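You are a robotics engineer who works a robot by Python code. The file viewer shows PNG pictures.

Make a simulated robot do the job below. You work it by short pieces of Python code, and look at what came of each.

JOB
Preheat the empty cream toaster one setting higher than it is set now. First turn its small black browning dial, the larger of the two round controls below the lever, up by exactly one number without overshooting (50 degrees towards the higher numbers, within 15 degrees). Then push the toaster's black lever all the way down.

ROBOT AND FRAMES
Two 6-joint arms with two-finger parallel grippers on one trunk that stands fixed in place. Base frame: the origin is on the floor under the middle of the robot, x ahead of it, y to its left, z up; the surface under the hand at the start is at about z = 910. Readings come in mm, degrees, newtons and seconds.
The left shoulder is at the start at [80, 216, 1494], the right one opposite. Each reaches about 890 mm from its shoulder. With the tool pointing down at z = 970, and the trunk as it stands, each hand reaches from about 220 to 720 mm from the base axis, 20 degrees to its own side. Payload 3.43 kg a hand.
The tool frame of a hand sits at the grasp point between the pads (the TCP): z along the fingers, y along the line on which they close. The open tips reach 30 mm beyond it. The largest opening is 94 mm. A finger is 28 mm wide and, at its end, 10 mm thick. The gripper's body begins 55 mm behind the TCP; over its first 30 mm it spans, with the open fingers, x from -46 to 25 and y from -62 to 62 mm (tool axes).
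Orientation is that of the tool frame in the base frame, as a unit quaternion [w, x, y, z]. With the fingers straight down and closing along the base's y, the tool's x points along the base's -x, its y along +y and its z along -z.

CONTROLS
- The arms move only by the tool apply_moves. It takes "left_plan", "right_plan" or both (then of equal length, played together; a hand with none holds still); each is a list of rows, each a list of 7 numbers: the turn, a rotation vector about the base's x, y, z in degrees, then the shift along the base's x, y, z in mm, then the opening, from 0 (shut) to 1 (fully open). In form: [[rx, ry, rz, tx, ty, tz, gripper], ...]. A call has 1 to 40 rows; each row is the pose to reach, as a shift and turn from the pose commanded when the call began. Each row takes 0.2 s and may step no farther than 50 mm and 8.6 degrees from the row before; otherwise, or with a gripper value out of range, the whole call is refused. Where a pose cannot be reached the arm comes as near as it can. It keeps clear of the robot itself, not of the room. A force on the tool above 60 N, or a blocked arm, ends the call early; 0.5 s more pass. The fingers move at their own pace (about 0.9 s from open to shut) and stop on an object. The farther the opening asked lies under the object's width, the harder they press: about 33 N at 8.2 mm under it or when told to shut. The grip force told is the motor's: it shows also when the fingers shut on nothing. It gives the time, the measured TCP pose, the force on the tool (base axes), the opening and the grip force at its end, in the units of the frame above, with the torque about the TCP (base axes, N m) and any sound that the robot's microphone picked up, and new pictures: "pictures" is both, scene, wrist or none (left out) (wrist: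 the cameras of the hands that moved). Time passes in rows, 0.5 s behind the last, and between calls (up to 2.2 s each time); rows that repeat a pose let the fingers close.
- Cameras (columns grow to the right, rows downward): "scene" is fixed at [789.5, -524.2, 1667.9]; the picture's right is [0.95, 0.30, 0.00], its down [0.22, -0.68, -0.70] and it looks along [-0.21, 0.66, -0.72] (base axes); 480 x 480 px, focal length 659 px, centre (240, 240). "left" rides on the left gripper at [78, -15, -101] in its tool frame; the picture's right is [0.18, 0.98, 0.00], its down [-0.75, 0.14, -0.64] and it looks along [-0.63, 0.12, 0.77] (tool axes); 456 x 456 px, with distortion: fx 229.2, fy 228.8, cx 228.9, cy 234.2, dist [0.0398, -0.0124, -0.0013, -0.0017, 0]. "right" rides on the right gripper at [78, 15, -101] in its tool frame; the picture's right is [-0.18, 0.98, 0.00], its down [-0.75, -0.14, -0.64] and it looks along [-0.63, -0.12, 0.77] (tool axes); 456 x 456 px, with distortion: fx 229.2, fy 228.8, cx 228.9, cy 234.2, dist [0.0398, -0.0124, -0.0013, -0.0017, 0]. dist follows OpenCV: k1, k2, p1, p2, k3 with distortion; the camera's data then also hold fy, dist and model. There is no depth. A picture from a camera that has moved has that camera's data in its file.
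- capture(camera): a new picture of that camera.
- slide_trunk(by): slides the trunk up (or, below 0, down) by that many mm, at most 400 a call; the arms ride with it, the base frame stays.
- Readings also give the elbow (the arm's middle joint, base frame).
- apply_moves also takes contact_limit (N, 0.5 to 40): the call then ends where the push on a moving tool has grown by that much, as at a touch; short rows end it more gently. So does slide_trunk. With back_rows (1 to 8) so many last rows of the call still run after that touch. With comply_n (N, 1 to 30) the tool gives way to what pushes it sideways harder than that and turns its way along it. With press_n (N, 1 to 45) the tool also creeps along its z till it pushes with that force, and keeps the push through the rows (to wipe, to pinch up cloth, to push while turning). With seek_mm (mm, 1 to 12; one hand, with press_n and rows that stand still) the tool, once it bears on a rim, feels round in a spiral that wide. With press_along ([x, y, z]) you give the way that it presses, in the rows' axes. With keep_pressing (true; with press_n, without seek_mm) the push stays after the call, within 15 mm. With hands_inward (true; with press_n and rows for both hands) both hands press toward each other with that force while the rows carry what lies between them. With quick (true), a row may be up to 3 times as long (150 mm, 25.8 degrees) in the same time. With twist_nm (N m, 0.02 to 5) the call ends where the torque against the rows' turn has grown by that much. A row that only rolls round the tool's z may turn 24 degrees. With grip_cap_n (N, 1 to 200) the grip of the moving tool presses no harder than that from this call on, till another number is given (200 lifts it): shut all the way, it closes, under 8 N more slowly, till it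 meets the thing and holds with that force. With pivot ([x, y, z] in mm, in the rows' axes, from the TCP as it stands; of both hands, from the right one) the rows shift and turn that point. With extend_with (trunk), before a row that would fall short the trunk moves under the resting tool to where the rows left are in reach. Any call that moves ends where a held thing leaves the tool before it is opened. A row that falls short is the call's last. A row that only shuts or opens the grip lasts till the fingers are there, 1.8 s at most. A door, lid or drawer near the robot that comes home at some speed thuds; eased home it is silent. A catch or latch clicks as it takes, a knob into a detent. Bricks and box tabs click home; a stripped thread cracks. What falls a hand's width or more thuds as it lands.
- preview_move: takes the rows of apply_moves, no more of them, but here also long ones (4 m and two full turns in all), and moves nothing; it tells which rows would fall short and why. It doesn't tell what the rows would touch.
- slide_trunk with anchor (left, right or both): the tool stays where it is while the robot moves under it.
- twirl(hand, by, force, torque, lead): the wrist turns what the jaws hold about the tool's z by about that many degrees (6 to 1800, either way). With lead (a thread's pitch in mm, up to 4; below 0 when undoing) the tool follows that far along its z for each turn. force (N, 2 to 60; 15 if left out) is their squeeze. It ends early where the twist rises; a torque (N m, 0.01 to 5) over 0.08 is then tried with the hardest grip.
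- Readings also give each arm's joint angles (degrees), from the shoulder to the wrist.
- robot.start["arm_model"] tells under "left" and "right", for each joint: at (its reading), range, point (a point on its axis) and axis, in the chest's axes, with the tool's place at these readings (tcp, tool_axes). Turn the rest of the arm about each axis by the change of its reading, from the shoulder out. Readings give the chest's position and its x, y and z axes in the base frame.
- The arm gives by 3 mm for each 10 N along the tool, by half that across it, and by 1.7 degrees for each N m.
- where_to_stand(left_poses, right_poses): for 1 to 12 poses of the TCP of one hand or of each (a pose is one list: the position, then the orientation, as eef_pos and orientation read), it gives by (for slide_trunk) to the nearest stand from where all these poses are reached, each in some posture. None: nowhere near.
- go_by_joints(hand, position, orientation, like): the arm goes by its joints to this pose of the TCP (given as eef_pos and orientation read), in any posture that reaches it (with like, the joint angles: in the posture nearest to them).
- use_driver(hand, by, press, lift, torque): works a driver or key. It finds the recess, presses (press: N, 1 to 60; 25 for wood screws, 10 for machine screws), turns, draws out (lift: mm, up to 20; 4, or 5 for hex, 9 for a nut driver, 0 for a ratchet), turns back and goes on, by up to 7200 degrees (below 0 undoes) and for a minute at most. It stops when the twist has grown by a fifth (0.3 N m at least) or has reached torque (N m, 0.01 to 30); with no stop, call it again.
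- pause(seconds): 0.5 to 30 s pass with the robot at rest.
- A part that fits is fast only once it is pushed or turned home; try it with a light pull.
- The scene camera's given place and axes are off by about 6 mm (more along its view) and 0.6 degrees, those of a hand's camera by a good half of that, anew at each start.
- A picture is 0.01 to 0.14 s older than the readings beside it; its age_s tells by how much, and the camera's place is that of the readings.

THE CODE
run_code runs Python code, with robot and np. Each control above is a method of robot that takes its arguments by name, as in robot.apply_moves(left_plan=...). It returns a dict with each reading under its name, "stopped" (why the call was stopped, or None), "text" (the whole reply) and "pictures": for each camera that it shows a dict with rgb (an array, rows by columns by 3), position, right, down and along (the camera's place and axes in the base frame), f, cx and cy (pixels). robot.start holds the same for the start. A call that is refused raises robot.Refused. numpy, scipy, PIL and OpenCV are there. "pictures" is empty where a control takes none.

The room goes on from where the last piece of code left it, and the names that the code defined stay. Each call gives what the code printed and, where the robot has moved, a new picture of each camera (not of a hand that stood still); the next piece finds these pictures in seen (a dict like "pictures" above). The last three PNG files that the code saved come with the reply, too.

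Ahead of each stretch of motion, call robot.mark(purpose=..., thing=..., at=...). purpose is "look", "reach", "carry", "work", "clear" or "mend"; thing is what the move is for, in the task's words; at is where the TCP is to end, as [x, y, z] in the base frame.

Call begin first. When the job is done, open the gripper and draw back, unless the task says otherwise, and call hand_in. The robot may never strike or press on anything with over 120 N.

Request:
begin()

```text
The code runs in /workdir/runs/start0.
time_s: 0.0
left_eef_pos: [663.1, 66.2, 1170.5]
left_orientation: [-0.001, 0.001, 1.0, 0.0]
left_wrist_force: [1.5, -0.2, 0.4]
left_ft_torque: [-0.01, 0.0, -0.03]
left_gripper_width: 93.7
left_finger_force: 0.1
left_joint angles: [-14.3, 48.7, 0.0, 65.0, 0.0, -113.7, 14.3]
left_elbow: [365.9, 143.5, 1284.7]
right_eef_pos: [683.2, -215.8, 1162.6]
right_orientation: [0.0, 0.0, 1.0, 0.001]
right_wrist_force: [-0.5, -0.3, 0.6]
right_ft_torque: [-0.01, 0.01, -0.04]
right_gripper_width: 94.2
right_finger_force: 0.0
right_joint angles: [0.0, 48.2, 0.0, 64.5, 0.0, -112.6, 0.0]
right_elbow: [374.3, -214.7, 1280.3]
trunk travel left (down, up): [-825.0, 15.0]
chest position: [-0.1, -0.4, 1493.8]
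chest axes: [[1.0, 0.0, -0.0003], [0.0, 1.0, 0.0], [0.0003, 0.0, 1.0]]
at 0 s; pictures: scene, right, left
```

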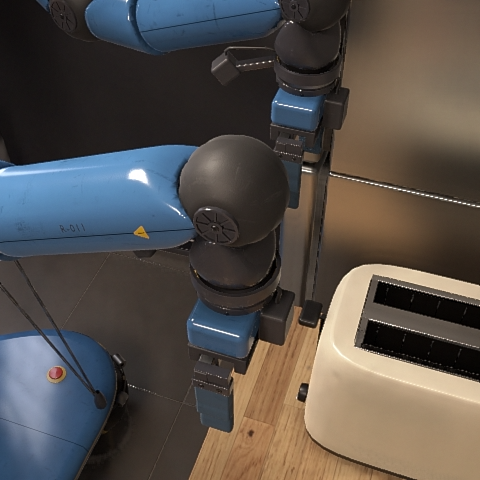

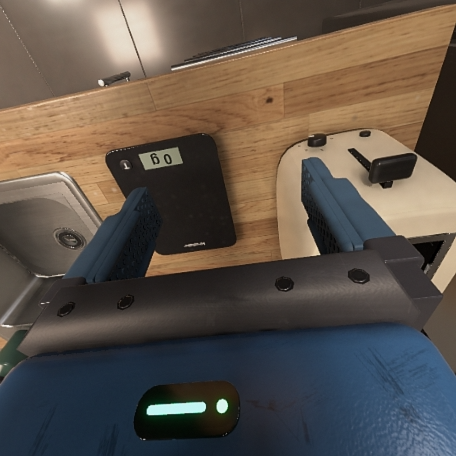

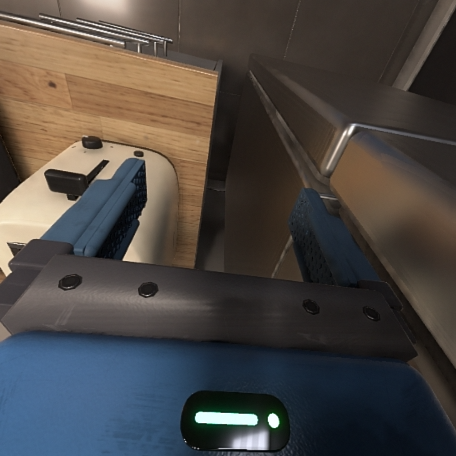

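```python
from PIL import Image
import cv2, json
s=robot.start
print(s.keys())
for k,p in s['pictures'].items():
    print(k,{a:b for a,b in p.items() if a!='rgb'})
    Image.fromarray(p['rgb']).resize((1200,1200),Image.LANCZOS).save(f'{k}.png')
print(s['arm_model'])
```

```text
dict_keys(['stopped', 'text', 'time_s', 'left_eef_pos', 'left_orientation', 'left_wrist_force', 'left_ft_torque', 'left_gripper_width', 'left_finger_force', 'left_joint angles', 'left_elbow', 'right_eef_pos', 'right_orientation', 'right_wrist_force', 'right_ft_torque', 'right_gripper_width', 'right_finger_force', 'right_joint angles', 'right_elbow', 'trunk travel left (down, up)', 'chest position', 'chest axes', 'pictures', 'arm_model'])
scene {'position': array([ 789.5, -524.2, 1667.9]), 'right': array([0.9529, 0.3033, 0.    ]), 'down': array([ 0.2179, -0.6846, -0.6956]), 'along': array([-0.2109,  0.6628, -0.7185]), 'f': 659.4, 'cx': 240.0, 'cy': 240.0, 'age_s': 0.081}
right {'position': array([ 605.2, -201.9, 1264.5]), 'right': array([1.833e-01, 9.831e-01, 3.000e-04]), 'down': array([ 0.7546, -0.1409,  0.6408]), 'along': array([ 0.6301, -0.1173, -0.7676]), 'f': 229.2, 'cx': 228.9, 'cy': 234.2, 'fy': 228.8, 'dist': array([ 0.0398, -0.0124, -0.0013, -0.0017,  0.    ]), 'model': 'radial', 'age_s': 0.029}
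left {'position': array([ 585.7,   51.7, 1270.3]), 'right': array([-0.1836,  0.983 , -0.0011]), 'down': array([0.7534, 0.1415, 0.6422]), 'along': array([ 0.6314,  0.117 , -0.7665]), 'f': 229.2, 'cx': 228.9, 'cy': 234.2, 'fy': 228.8, 'dist': array([ 0.0398, -0.0124, -0.0013, -0.0017,  0.    ]), 'model': 'radial', 'age_s': 0.041}
{'left': {'at': [-14.32, 48.67, 0.0, 64.99, 0.0, -113.67, 14.33], 'range': [[-107.0, 107.0], [-66.0, 124.0], [0.0, 0.0], [2.0, 147.0], [-164.0, 164.0], [-115.0, 115.0], [-172.0, 172.0]], 'point': [[79.5, 215.7, 102.1], [79.5, 215.7, 0.2], [158.6, 195.5, -71.5], [367.0, 142.3, -211.2], [471.5, 115.6, -204.3], [663.1, 66.7, -117.5], [663.1, 66.7, -187.5]], 'axis': [[-0.0003, 0.0, 1.0], [-0.2474, -0.9689, 0.0], [0.0, 0.0, 0.0], [-0.2474, -0.9689, 0.0], [-0.8873, 0.2266, -0.4017], [-0.2474, -0.9689, -0.0001], [-0.0003, 0.0, 1.0]], 'slides': [False, False, False, False, False, False, False], 'tcp': [663.2, 66.7, -322.5], 'tool_axes': [[-1.0, -0.0001, -0.0003], [-0.0001, 1.0, 0.0], [0.0003, 0.0, -1.0]]}, 'right': {'at': [0.0, 48.16, 0.0, 64.47, -0.01, -112.62, -0.02], 'range': [[-107.0, 107.0], [-66.0, 124.0], [0.0, 0.0], [2.0, 147.0], [-164.0, 164.0], [-115.0, 115.0], [-172.0, 172.0]], 'point': [[79.5, -215.6, 102.1], [79.5, -215.6, 0.2], [160.5, -215.6, -72.3], [374.3, -215.6, -213.9], [482.3, -215.6, -208.9], [681.6, -215.5, -125.7], [681.6, -215.6, -195.7]], 'axis': [[0.0003, 0.0, -1.0], [0.0001, -1.0, 0.0], [0.0, 0.0, 0.0], [0.0001, -1.0, 0.0], [0.9229, 0.0001, 0.3851], [0.0, -1.0, 0.0002], [0.0004, -0.0002, -1.0]], 'slides': [False, False, False, False, False, False, False], 'tcp': [681.7, -215.6, -330.7], 'tool_axes': [[-1.0, -0.0002, -0.0004], [-0.0002, 1.0, -0.0002], [0.0004, -0.0002, -1.0]]}}
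at 0 s; pictures: scene.png, right.png, left.png
```

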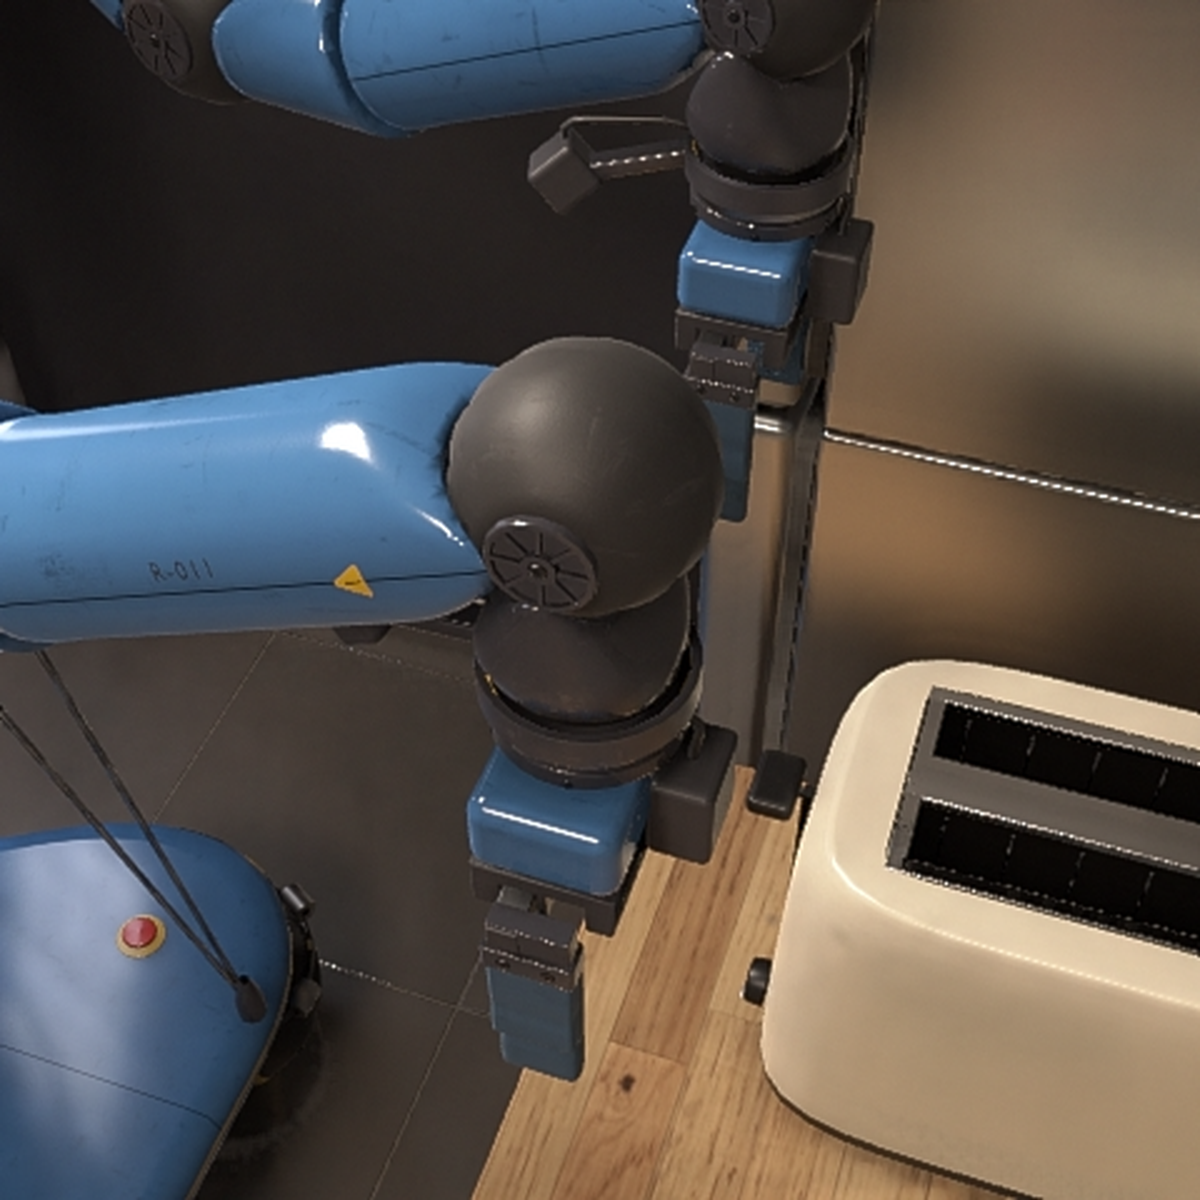

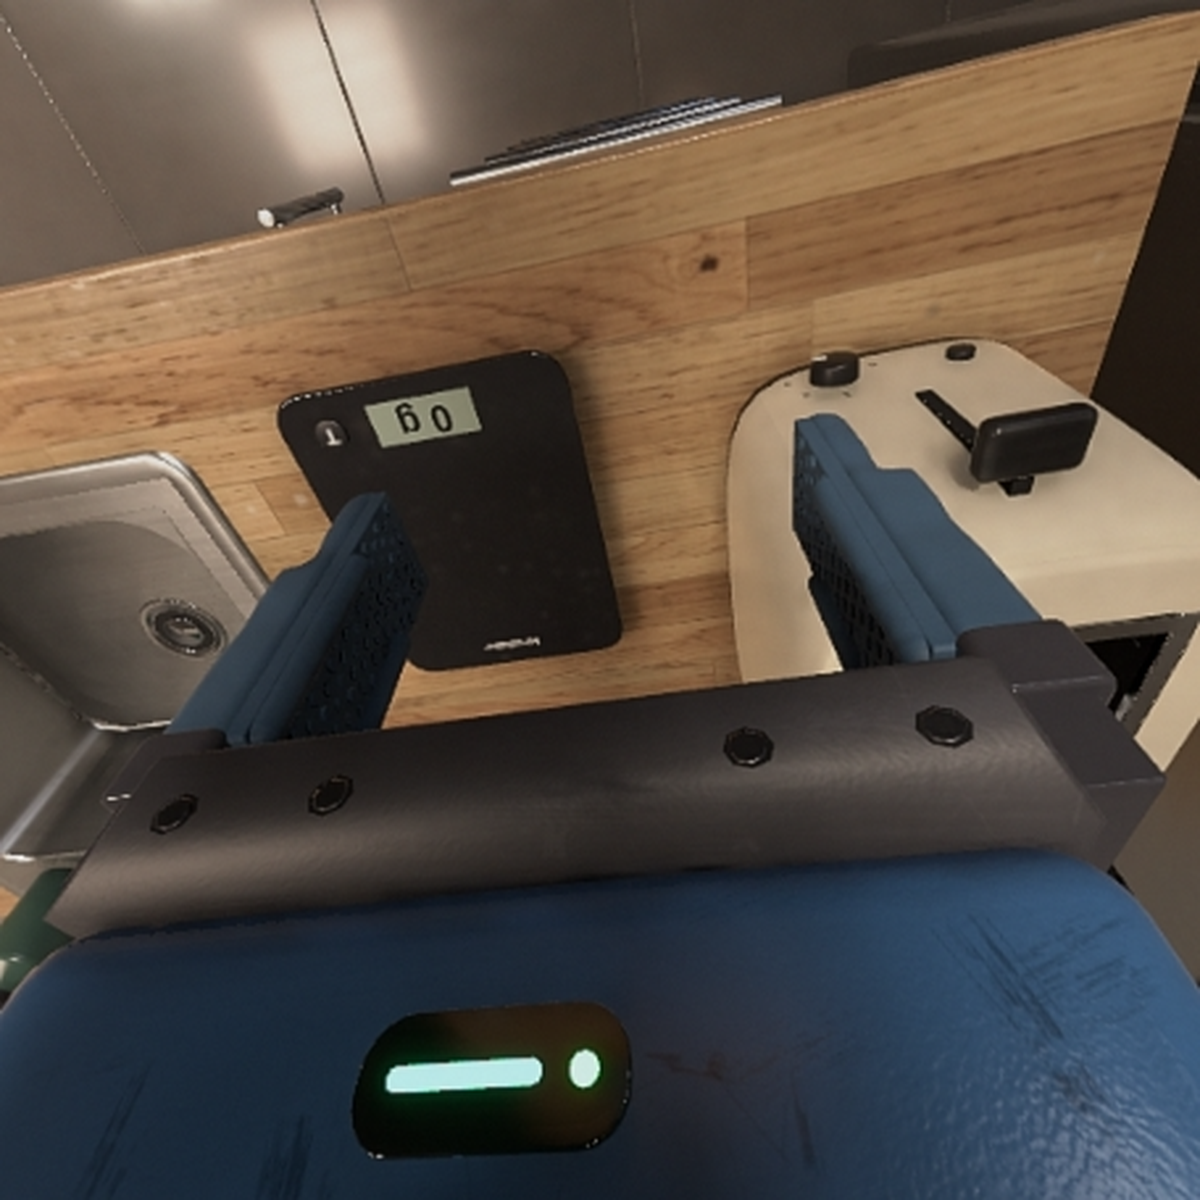

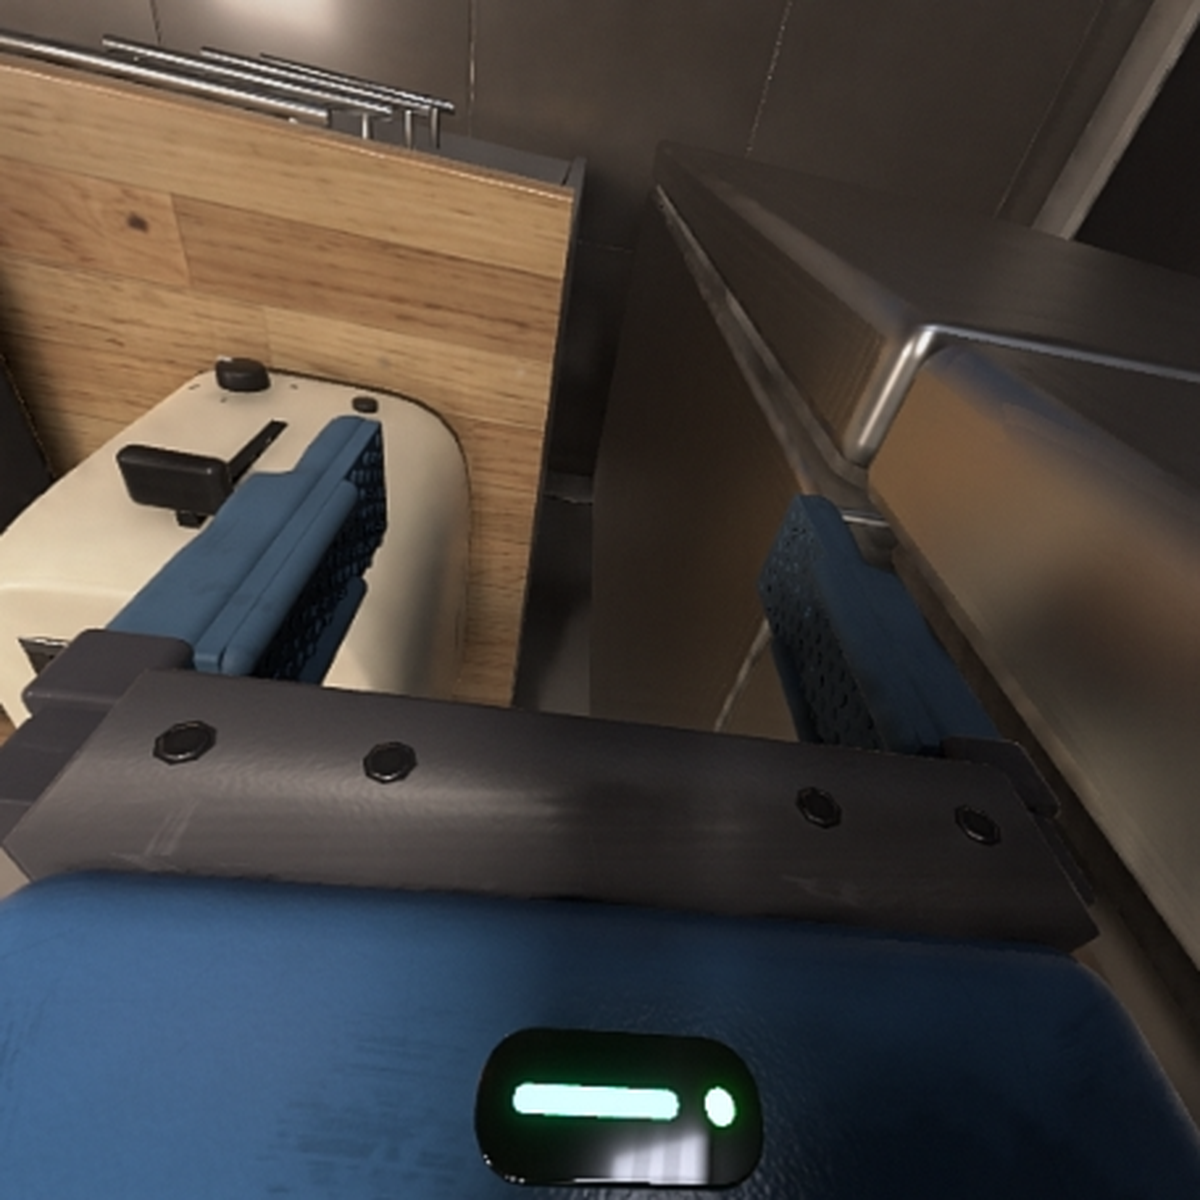

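```python
from scipy.spatial.transform import Rotation as Rot
from PIL import ImageDraw
P0=s['pictures']
def ray(p,u,v):
    fx=p['f']; fy=p.get('fy',fx)
    if 'dist' in p:
        K=np.array([[fx,0,p['cx']],[0,fy,p['cy']],[0,0,1.]])
        x,y=cv2.undistortPoints(np.array([[[u,v]]],float),K,np.array(p['dist'],float))[0,0]
    else: x,y=(u-p['cx'])/fx,(v-p['cy'])/fy
    d=np.array(p['along'])+x*np.array(p['right'])+y*np.array(p['down'])
    return np.array(p['position'],float),d/np.linalg.norm(d)
def proj(p,X):
    X=np.atleast_2d(X).astype(float)-p['position']
    c=np.stack([X@p['right'],X@p['down'],X@p['along']],1)
    fx=p['f']; fy=p.get('fy',fx)
    K=np.array([[fx,0,p['cx']],[0,fy,p['cy']],[0,0,1.]])
    return cv2.projectPoints(c,np.zeros(3),np.zeros(3),K,np.array(p.get('dist',np.zeros(5)),float))[0][:,0]
def tri(obs):
    A=np.zeros((3,3));b=np.zeros(3);rs=[ray(*o) for o in obs]
    for o,d in rs:
        M=np.eye(3)-np.outer(d,d);A+=M;b+=M@o
    X=np.linalg.solve(A,b)
    return X.round(1),[round(float(np.linalg.norm(np.cross(X-o,d))),1) for o,d in rs]
def onplane(p,u,v,ax,val):
    o,d=ray(p,u,v);return (o+d*(val-o[ax])/d[ax]).round(1)
def crop(p,box,name,k=10,grid=10,rot=False):
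    x0,y0,x1,y1=box
    rgb=p['rgb'] if isinstance(p,dict) else p
    im=Image.fromarray(np.uint8(rgb)).crop(box).resize(((x1-x0)*k,(y1-y0)*k),Image.BICUBIC)
    d=ImageDraw.Draw(im)
    if grid:
        for x in range(-(-x0//grid)*grid,x1,grid):
            d.line([((x-x0+.5)*k,0),((x-x0+.5)*k,12)],fill='cyan');d.text(((x-x0+.5)*k+2,12),str(x),fill='cyan')
        for y in range(-(-y0//grid)*grid,y1,grid):
            d.line([(0,(y-y0+.5)*k),(12,(y-y0+.5)*k)],fill='cyan');d.text((14,(y-y0+.5)*k),str(y),fill='cyan')
    if rot: im=im.rotate(180)
    im.save(name);return im
crop(P0['right'],(285,115,425,200),'a.png',9)
crop(P0['left'],(35,120,175,205),'b.png',9)
crop(P0['scene'],(270,290,370,420),'c.png',9)
```

```text
at 0 s; pictures: a.png, b.png, c.png
```

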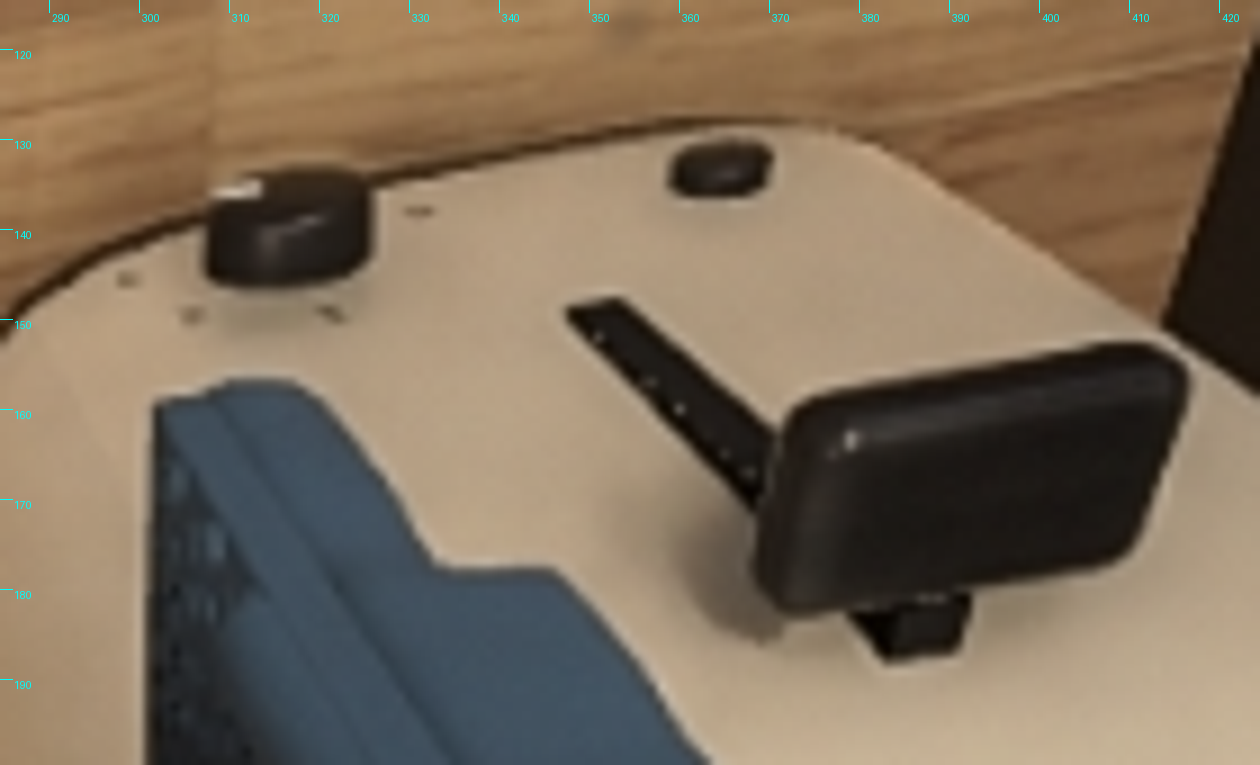

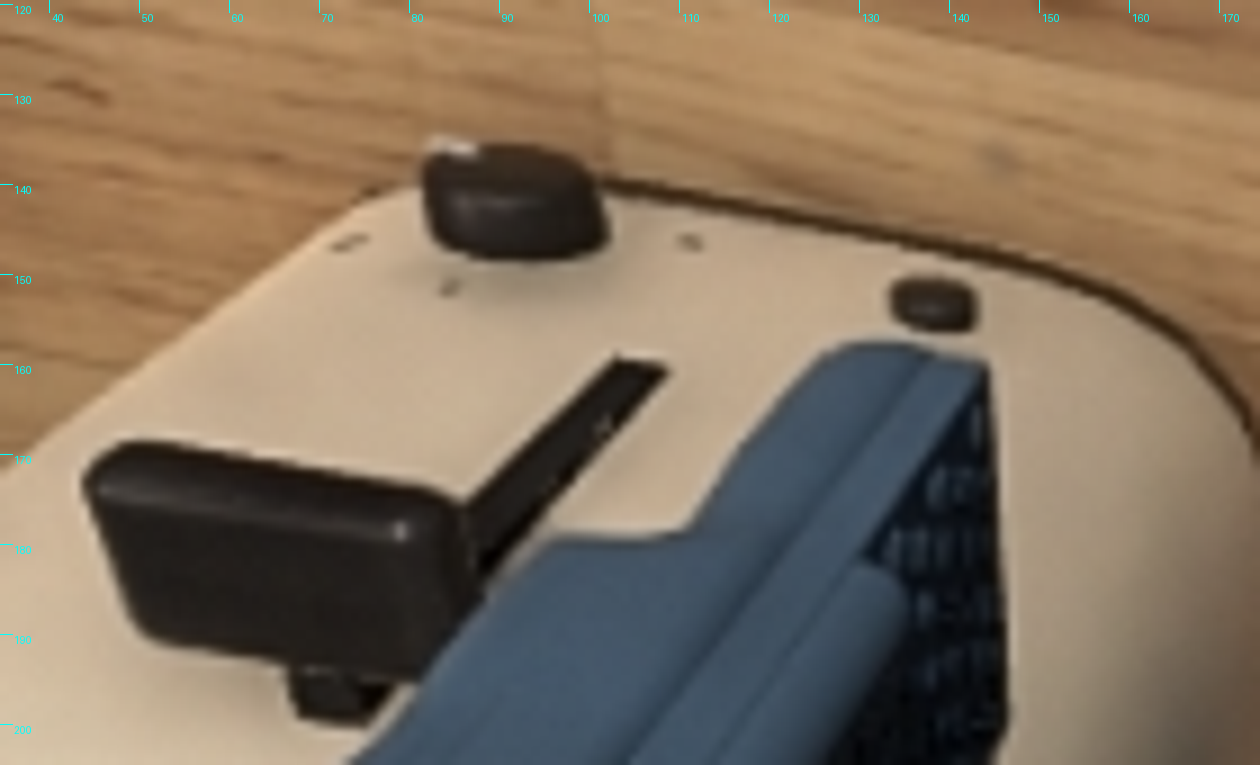

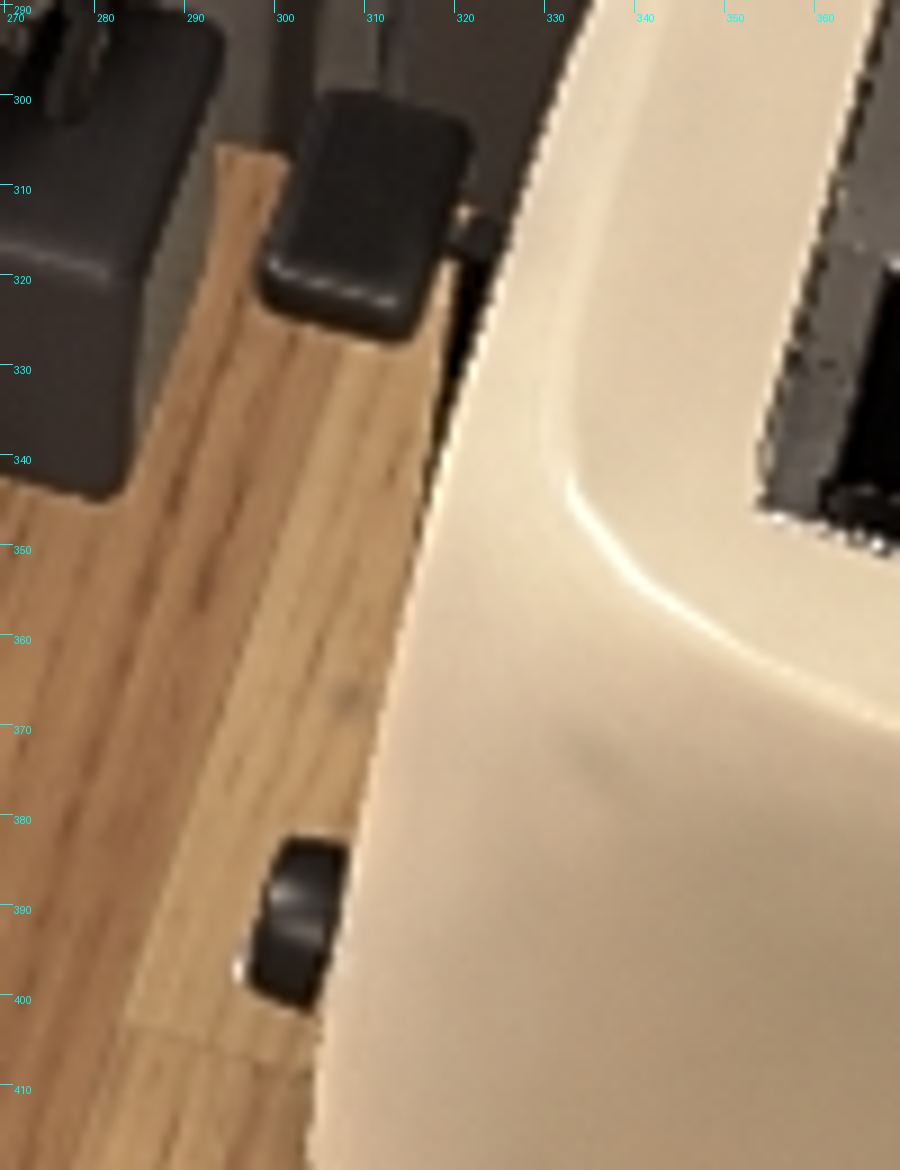

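```python
R_,L_,S_=P0['right'],P0['left'],P0['scene']
print('pointer',tri([(R_,311,135.5),(L_,84.7,135.7)]),tri([(R_,311,135.5),(L_,84.7,135.7),(S_,296,396.5)]))
print('dial mid',tri([(R_,316.7,139.7),(L_,91.7,141.8)]),tri([(R_,316.7,139.7),(L_,91.7,141.8),(S_,303.5,392)]))
print('button',tri([(R_,364.5,133.3),(L_,138.3,153.3)]))
print('slot bottom',tri([(R_,350.5,148.3),(L_,105.7,160)]))
print('slot top',tri([(R_,387,187.5),(L_,71.5,199.7)]))
print('lever top mid',tri([(R_,393,169),(L_,66,183.5)]),tri([(R_,393,169),(L_,66,183.5),(S_,310,312)]))
print('num a',tri([(R_,331,138),(L_,111,146.3)]))
print('num d',tri([(R_,298.5,145.5),(L_,73.3,146.3)]))
print('num c',tri([(R_,305.7,149.7),(L_,73.3,146.3)]),tri([(R_,305.7,149.7),(L_,84.5,151.5)]))
print('num b',tri([(R_,321.3,149.3),(L_,84.5,151.5)]))
k=456/1200
print('knot',tri([(R_,709*k-.5,263*k-.5),(L_,137*k-.5,221*k-.5)]),tri([(R_,709*k-.5,263*k-.5),(L_,137*k-.5,221*k-.5),(S_,627*.4-.5,1082*.4-.5)]))
for u,v in [(0,290),(600,155),(1190,15)]: print('edge R',onplane(R_,u*k,v*k,2,910))
for u,v in [(0,58),(572,192),(515,700)]: print('edge L',onplane(L_,u*k,v*k,2,910))
for u,v in [(280,400),(555,350),(620,640),(420,670)]: print('scale',onplane(R_,u*k,v*k,2,930))
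for u,v in [(326,134.5),(340,131.7),(355,128.7)]: print('base R',onplane(R_,u,v,2,915))
for u,v in [(105,140.5),(125,144),(140,146.5)]: print('base L',onplane(L_,u,v,2,915))
for u,v in [(887,866),(933,686),(1199,952),(1199,752)]: print('slotframe',onplane(S_,u*.4,v*.4,2,1100))
```

```text
pointer (array([ 716.2, -115.1,  954.5]), [0.2, 0.2]) (array([ 719. , -111. ,  959.1]), [6.3, 5.2, 11.0])
dial mid (array([ 722.6, -107.7,  954.8]), [0.4, 0.4]) (array([ 725.7, -103.3,  959.6]), [6.6, 5.8, 11.9])
button (array([726.3, -48.9, 954.9]), [0.4, 0.4])
slot bottom (array([727.8, -78.3, 988.5]), [0.3, 0.3])
slot top (array([ 733.8,  -78.1, 1073. ]), [0.4, 0.4])
lever top mid (array([ 715.4,  -78.1, 1073.8]), [0.2, 0.2]) (array([ 718.8,  -73.5, 1076.6]), [5.9, 6.0, 11.3])
num a (array([727. , -87.1, 947.3]), [0.3, 0.3])
num d (array([ 728.5, -130.7,  957.3]), [3.2, 3.2])
num c (array([ 727.4, -124.8,  968.3]), [0.5, 0.5]) (array([ 736.3, -120.4,  953.1]), [1.9, 1.9])
num b (array([ 727.5, -107.9,  976.5]), [0.2, 0.2])
knot (array([ 672.7, -161.1,  917.8]), [0.5, 0.5]) (array([ 675.1, -155.7,  926.7]), [7.2, 5.0, 10.8])
edge R [ 624.3 -520.4  910. ]
edge R [ 623.2 -206.   910. ]
edge R [624.2  41.3 910. ]
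edge L [ 622.3 -204.8  910. ]
edge L [621.2  43.2 910. ]
edge L [991.4  48.8 910. ]
scale [ 695.3 -398.4  930. ]
scale [ 696.2 -243.9  930. ]
scale [ 904.9 -244.3  930. ]
scale [ 907.4 -402.2  930. ]
base R [733.4 -82.9 915. ]
base R [733.3 -63.6 915. ]
base R [733.2 -43.4 915. ]
base L [ 733.6 -108.3  915. ]
base L [733. -80. 915.]
base L [732.5 -58.4 915. ]
slotframe [ 782.8 -110.5 1100. ]
slotframe [ 784.2   -6.3 1100. ]
slotframe [ 908.6 -113.6 1100. ]
slotframe [ 902.3   -9.1 1100. ]
at 0 s; pictures: none, as the robot has not moved
```

```python
from scipy.optimize import least_squares
AM=s['arm_model']['right']
def fk(q,chest=np.array([0,0,1493.8])):
    T=np.eye(4)
    for i in range(7):
        a=np.array(AM['axis'][i]);p=np.array(AM['point'][i])
        if np.linalg.norm(a)<.5: continue
        R=Rot.from_rotvec(a/np.linalg.norm(a)*np.radians(q[i]-AM['at'][i])).as_matrix()
        M=np.eye(4);M[:3,:3]=R;M[:3,3]=p-R@p;T=T@M
    return T[:3,:3]@AM['tcp']+T[:3,3]+chest, Rot.from_matrix(T[:3,:3]@np.array(AM['tool_axes']).T)
def ik(pos,R,q0,chest=np.array([0,0,1493.8])):
    def f(q):
        p,r=fk(q,chest);return np.r_[p-pos,300*(r*R.inv()).as_rotvec(),1e-3*(q-q0)]
    r=least_squares(f,q0);return r.x,np.linalg.norm(r.fun[:6])
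Rdown=Rot.from_matrix(np.diag([-1.,1,-1]))
def ori(tilt,roll=0,yaw=0):
    return Rot.from_euler('x',roll,degrees=True)*Rot.from_euler('z',yaw,degrees=True)*Rot.from_euler('y',-(90-tilt),degrees=True)*Rdown
D=np.array([725.5,-108,954.5])
body=np.array([[x,y,z] for x in(-46,25) for y in(-62,62) for z in(-55,-85)])
for tilt in (25,30,35):
  q=np.array(s['right_joint angles'],float)
  print('tilt',tilt)
  for roll in range(-40,31,10):
    R=ori(tilt,roll); pos=D-R.apply([-8,0,33])
    q,e=ik(pos,R,q)
    print(roll,pos.round(),q.round(),round(e,1),'body low',(pos+R.apply(body))[:,2].min().round(),'cam',(pos+R.apply([78,15,-101])).round())
crop(P0['scene'],(175,300,275,440),'c.png',8)
crop(P0['right'],(60,140,420,300),'a.png',4,20)
```

```text
tilt 25
-40 [ 692. -104.  960.] [-21.  23.  -0.  46. -87. -36.  57.] 0.0 body low 920.0 cam [ 568. -110.  929.]
-30 [ 692. -105.  960.] [-20.  21.  -0.  51. -78. -31.  57.] 0.0 body low 930.0 cam [ 568. -106.  929.]
-20 [ 692. -106.  961.] [-18.  19.  -0.  55. -69. -27.  56.] 0.0 body low 940.0 cam [ 568. -101.  929.]
-10 [ 692. -107.  961.] [-16.  18.  -0.  58. -59. -22.  55.] 0.0 body low 951.0 cam [568. -97. 931.]
0 [ 692. -108.  961.] [-14.  17.  -0.  60. -47. -18.  52.] 0.0 body low 962.0 cam [568. -93. 933.]
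10 [ 692. -109.  961.] [-12.  16.  -0.  60. -31. -13.  45.] 0.0 body low 951.0 cam [568. -90. 936.]
20 [ 692. -110.  961.] [-10.  16.  -0.  60.  -6.  -9.  28.] 0.0 body low 940.0 cam [568. -87. 940.]
30 [ 692. -111.  960.] [-8. 16. -0. 59. 38. -8. -7.] 0.0 body low 930.0 cam [568. -84. 944.]
tilt 30
-40 [ 693. -102.  962.] [-22.  24.  -0.  46. -77. -40.  49.] 0.0 body low 926.0 cam [ 566. -101.  939.]
-30 [ 693. -103.  963.] [-21.  22.  -0.  53. -67. -36.  47.] 0.0 body low 937.0 cam [566. -99. 941.]
-20 [ 693. -105.  963.] [-19.  20.  -0.  57. -56. -32.  44.] 0.0 body low 948.0 cam [566. -96. 942.]
-10 [ 693. -106.  964.] [-16.  18.  -0.  61. -45. -28.  41.] 0.0 body low 959.0 cam [566. -95. 945.]
0 [ 693. -108.  964.] [-14.  17.  -0.  63. -31. -24.  36.] 0.0 body low 970.0 cam [566. -93. 947.]
10 [ 693. -110.  964.] [-11.  17.  -0.  63. -15. -20.  28.] 0.0 body low 959.0 cam [566. -92. 950.]
20 [ 693. -111.  963.] [ -9.  16.   0.  63.   6. -17.  16.] 0.0 body low 948.0 cam [566. -91. 953.]
30 [ 693. -113.  963.] [ -7.  16.   0.  61.  32. -16.  -2.] 0.0 body low 937.0 cam [566. -91. 956.]
tilt 35
-40 [ 694. -100.  964.] [-23.  26.   0.  46. -71. -45.  43.] 0.0 body low 933.0 cam [566. -92. 950.]
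-30 [ 694. -102.  965.] [-21.  23.   0.  53. -60. -41.  40.] 0.0 body low 944.0 cam [566. -92. 953.]
-20 [ 694. -104.  966.] [-19.  21.   0.  59. -48. -37.  36.] 0.0 body low 955.0 cam [566. -92. 955.]
-10 [ 694. -106.  967.] [-16.  20.   0.  62. -36. -34.  32.] 0.0 body low 967.0 cam [566. -92. 958.]
0 [ 694. -108.  967.] [-14.  18.   0.  64. -22. -30.  27.] 0.0 body low 978.0 cam [566. -93. 961.]
10 [ 694. -110.  967.] [-11.  17.  -0.  65.  -7. -27.  20.] 0.0 body low 967.0 cam [566. -94. 963.]
20 [ 694. -112.  966.] [ -8.  17.  -0.  65.  11. -25.  11.] 0.0 body low 955.0 cam [566. -96. 966.]
30 [ 694. -114.  965.] [ -5.  17.  -0.  63.  31. -24.  -1.] 0.0 body low 944.0 cam [566. -98. 968.]
at 0 s; pictures: c.png, a.png
```

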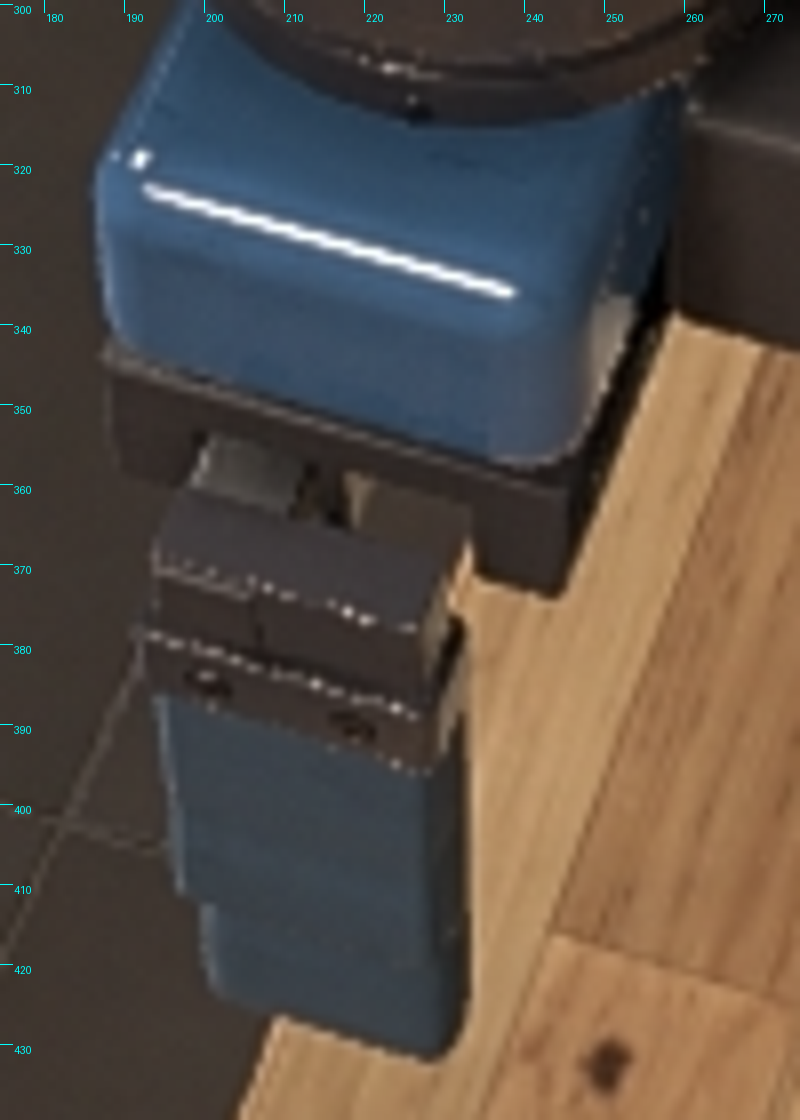

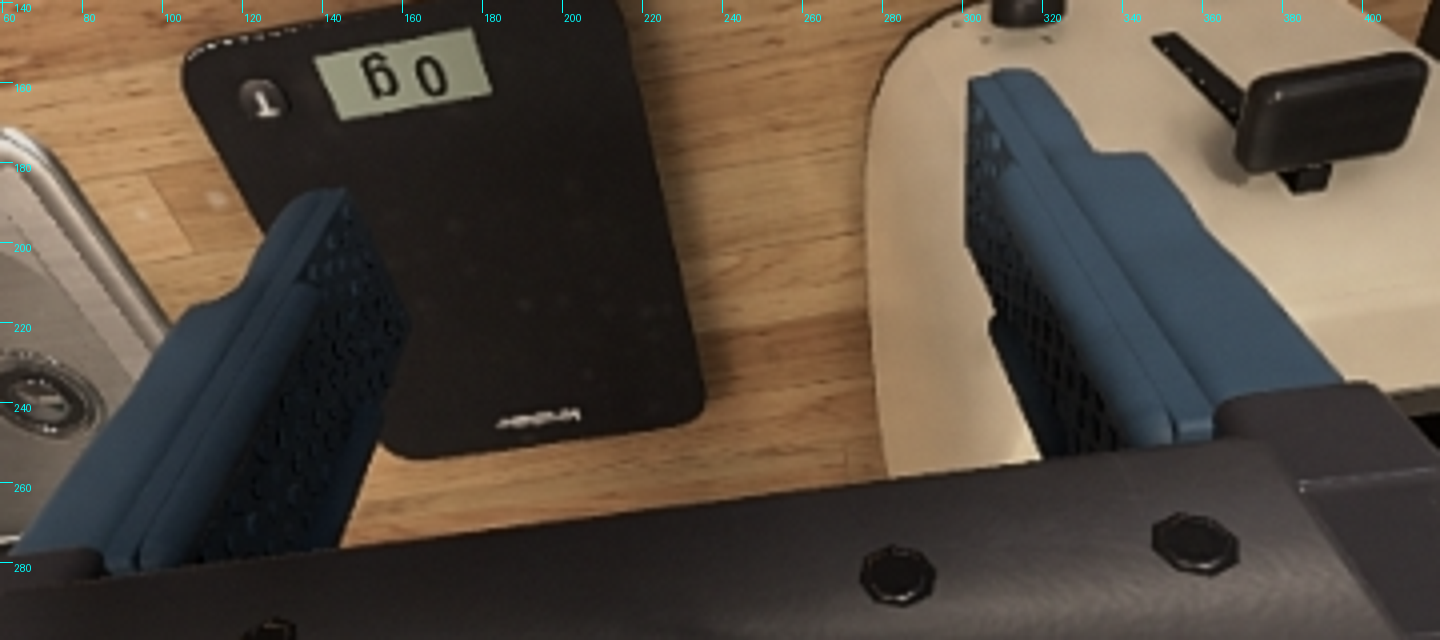

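```python
def Rq(q): return Rot.from_quat([q[1],q[2],q[3],q[0]])
p0=np.array(s['right_eef_pos']);R0=Rq(s['right_orientation'])
for u,v,y in [(301.5,159,47),(301,200,47),(145.5,186.5,-47),(162,219,-47)]:
    X=onplane(R_,u,v,1,p0[1]+y);print(R0.inv().apply(X-p0).round(1))
cmd=dict(p=p0.copy(),R=R0,g=1.0)
def rows_from(poses):
    return [list((R*cmd['R'].inv()).as_rotvec(degrees=True))+list(np.array(p)-cmd['p'])+[float(g)] for p,R,g in poses]
def ease(n):
    t=np.arange(1,n+1)/n; return .5*(3*t**2-2*t**3)+.5*t
def curve(p1,R1,g1,n,via=None):
    pa,Ra,ga=cmd['p'],cmd['R'],cmd['g'];p1=np.array(p1,float)
    pts=[pa]+[np.array(v,float) for v in (via or [])]+[p1]
    rv=(R1*Ra.inv()).as_rotvec();out=[]
    for t in ease(n):
        q=list(pts)
        while len(q)>1: q=[a*(1-t)+b*t for a,b in zip(q,q[1:])]
        out.append((q[0],Rot.from_rotvec(rv*t)*Ra,ga+(g1-ga)*t))
    return out
Rg=ori(30,-30)
pg=np.array([725,-108,954.5])-Rg.apply([-9,0,32])
pre=pg-np.array([40,0,0])+np.array([0,0,5])
print(pg,pre)
poses=curve(pre,Rg,0.55,14,via=[[645,-170,1040]])
for p,R,g in poses: print(p.round(),(p+R.apply([-14,57,30])).round(),(p+R.apply([78,15,-101])).round(),round(g,2))
print(robot.preview_move(right_plan=rows_from(poses))['text'])
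```

```text
[16.6 46.9 33.9]
[-11.9  46.9  33. ]
[ 21.9 -47.   21.8]
[ -3.6 -47.   23.4]
[ 692.78718708 -103.89711432  961.60640646] [ 652.78718708 -103.89711432  966.60640646]
[ 680. -212. 1152.] [ 695. -155. 1122.] [ 597. -196. 1249.] 0.98
[ 676. -207. 1139.] [ 692. -151. 1108.] [ 588. -189. 1231.] 0.96
[ 672. -200. 1123.] [ 688. -145. 1091.] [ 577. -182. 1208.] 0.93
[ 667. -192. 1106.] [ 685. -138. 1074.] [ 566. -173. 1183.] 0.89
[ 663. -184. 1088.] [ 683. -130. 1055.] [ 555. -164. 1155.] 0.85
[ 660. -175. 1070.] [ 681. -122. 1037.] [ 546. -155. 1127.] 0.82
[ 656. -165. 1052.] [ 680. -113. 1019.] [ 538. -146. 1097.] 0.78
[ 654. -155. 1035.] [ 679. -104. 1002.] [ 531. -137. 1069.] 0.73
[ 653. -145. 1019.] [679. -94. 986.] [ 527. -129. 1041.] 0.7
[ 652. -135. 1005.] [680. -85. 972.] [ 524. -121. 1015.] 0.66
[ 651. -125.  992.] [681. -76. 960.] [ 523. -114.  992.] 0.62
[ 652. -117.  982.] [683. -68. 950.] [ 524. -108.  973.] 0.59
[ 652. -110.  973.] [684. -61. 942.] [ 525. -103.  956.] 0.57
[ 653. -104.  967.] [686. -56. 936.] [526. -99. 944.] 0.55
every row is in reach
at 0 s; pictures: scene
```

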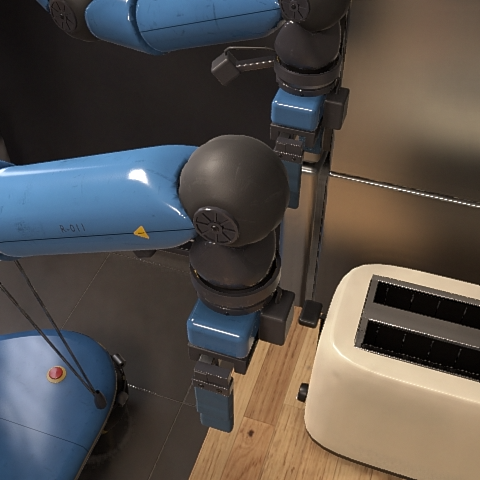

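```python
log=[]
def go(poses,**kw):
    r=robot.apply_moves(right_plan=rows_from(poses),**kw)
    if r['stopped'] is None: cmd.update(p=np.array(poses[-1][0],float),R=poses[-1][1],g=poses[-1][2])
    else: cmd.update(p=np.array(r['right_eef_pos'],float),R=Rq(r['right_orientation']))
    log.append(r);print(r['stopped']);print(r['text']);return r
Rg=ori(30,-27)
pre=np.array([653,-105,968.])
robot.mark(purpose='reach',thing='browning dial',at=pre.tolist())
r=go(curve(pre,Rg,0.48,14,via=[[643,-170,1040]]))
```

```text
None
time_s: 3.5
left_eef_pos: [662.9, 65.9, 1170.8]
left_orientation: [-0.001, 0.001, 1.0, 0.0]
left_wrist_force: [0.7, -1.1, -0.3]
left_ft_torque: [0.01, 0.01, -0.02]
left_gripper_width: 93.7
left_finger_force: 0.0
left_joint angles: [-14.3, 48.7, 0.0, 65.0, 0.0, -113.7, 14.4]
left_elbow: [369.4, 144.4, 1284.0]
right_eef_pos: [652.4, -105.8, 969.2]
right_orientation: [0.487, -0.115, 0.841, -0.204]
right_wrist_force: [0.1, 0.5, -0.5]
right_ft_torque: [0.0, 0.02, 0.0]
right_gripper_width: 44.1
right_finger_force: 0.0
right_joint angles: [-21.9, 13.1, 0.0, 67.1, -59.7, -38.4, 41.0]
right_elbow: [188.3, -174.2, 1148.4]
right joints allow a turn about the tool's z of: [130.0, -210.0]
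trunk travel left (down, up): [-825.0, 15.0]
chest position: [-0.2, -0.4, 1493.8]
chest axes: [[1.0, 0.0, -0.0003], [0.0, 1.0, 0.0001], [0.0003, -0.0001, 1.0]]
at 4 s; pictures: scene, right
```

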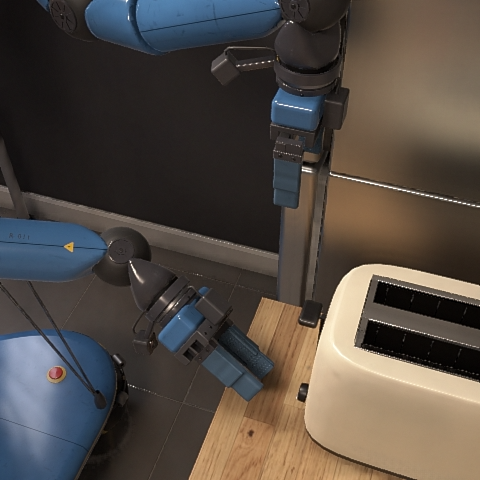

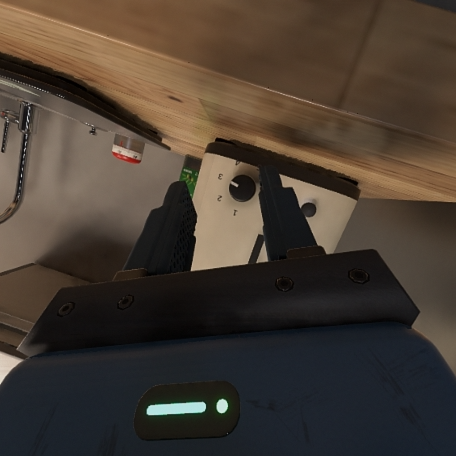

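```python
P1=dict(seen); R1=P1['right']; r1=r
print({a:b for a,b in R1.items() if a!='rgb'})
def gam(p,g=.6): return (255*(p['rgb']/255.)**g)
crop(gam(R1),(155,135,325,265),'a.png',7)
def rect(p,x,yc,zc,half=40,k=12,name='b.png'):
    n=2*half*k
    a=(np.arange(n)-n/2+.5)/k
    Y,Z=np.meshgrid(yc-a,zc-a)
    uv=proj(p,np.stack([np.full(Y.size,x),Y.ravel(),Z.ravel()],1)).reshape(n,n,2).astype(np.float32)
    im=Image.fromarray(cv2.remap(np.uint8(gam(p,.8)),uv[...,0],uv[...,1],cv2.INTER_CUBIC))
    d=ImageDraw.Draw(im);d.line([(n/2-10,n/2),(n/2+10,n/2)],fill='red');d.line([(n/2,n/2-10),(n/2,n/2+10)],fill='red')
    im.save(name)
c=onplane(R1,242,187.5,0,727);print(c)
rect(R1,727,c[1],c[2])
crop(P1['scene'],(190,290,340,430),'c.png',7)
```

```text
{'position': array([ 526.3, -100. ,  946.2]), 'right': array([ 0.0969,  0.9472, -0.3054]), 'down': array([-0.1817,  0.3185,  0.9304]), 'along': array([ 0.9786, -0.0347,  0.2029]), 'f': 229.2, 'cx': 228.9, 'cy': 234.2, 'fy': 228.8, 'dist': array([ 0.0398, -0.0124, -0.0013, -0.0017,  0.    ]), 'model': 'radial', 'age_s': 0.035}
[ 727.  -108.9  945.4]
at 4 s; pictures: a.png, b.png, c.png
```

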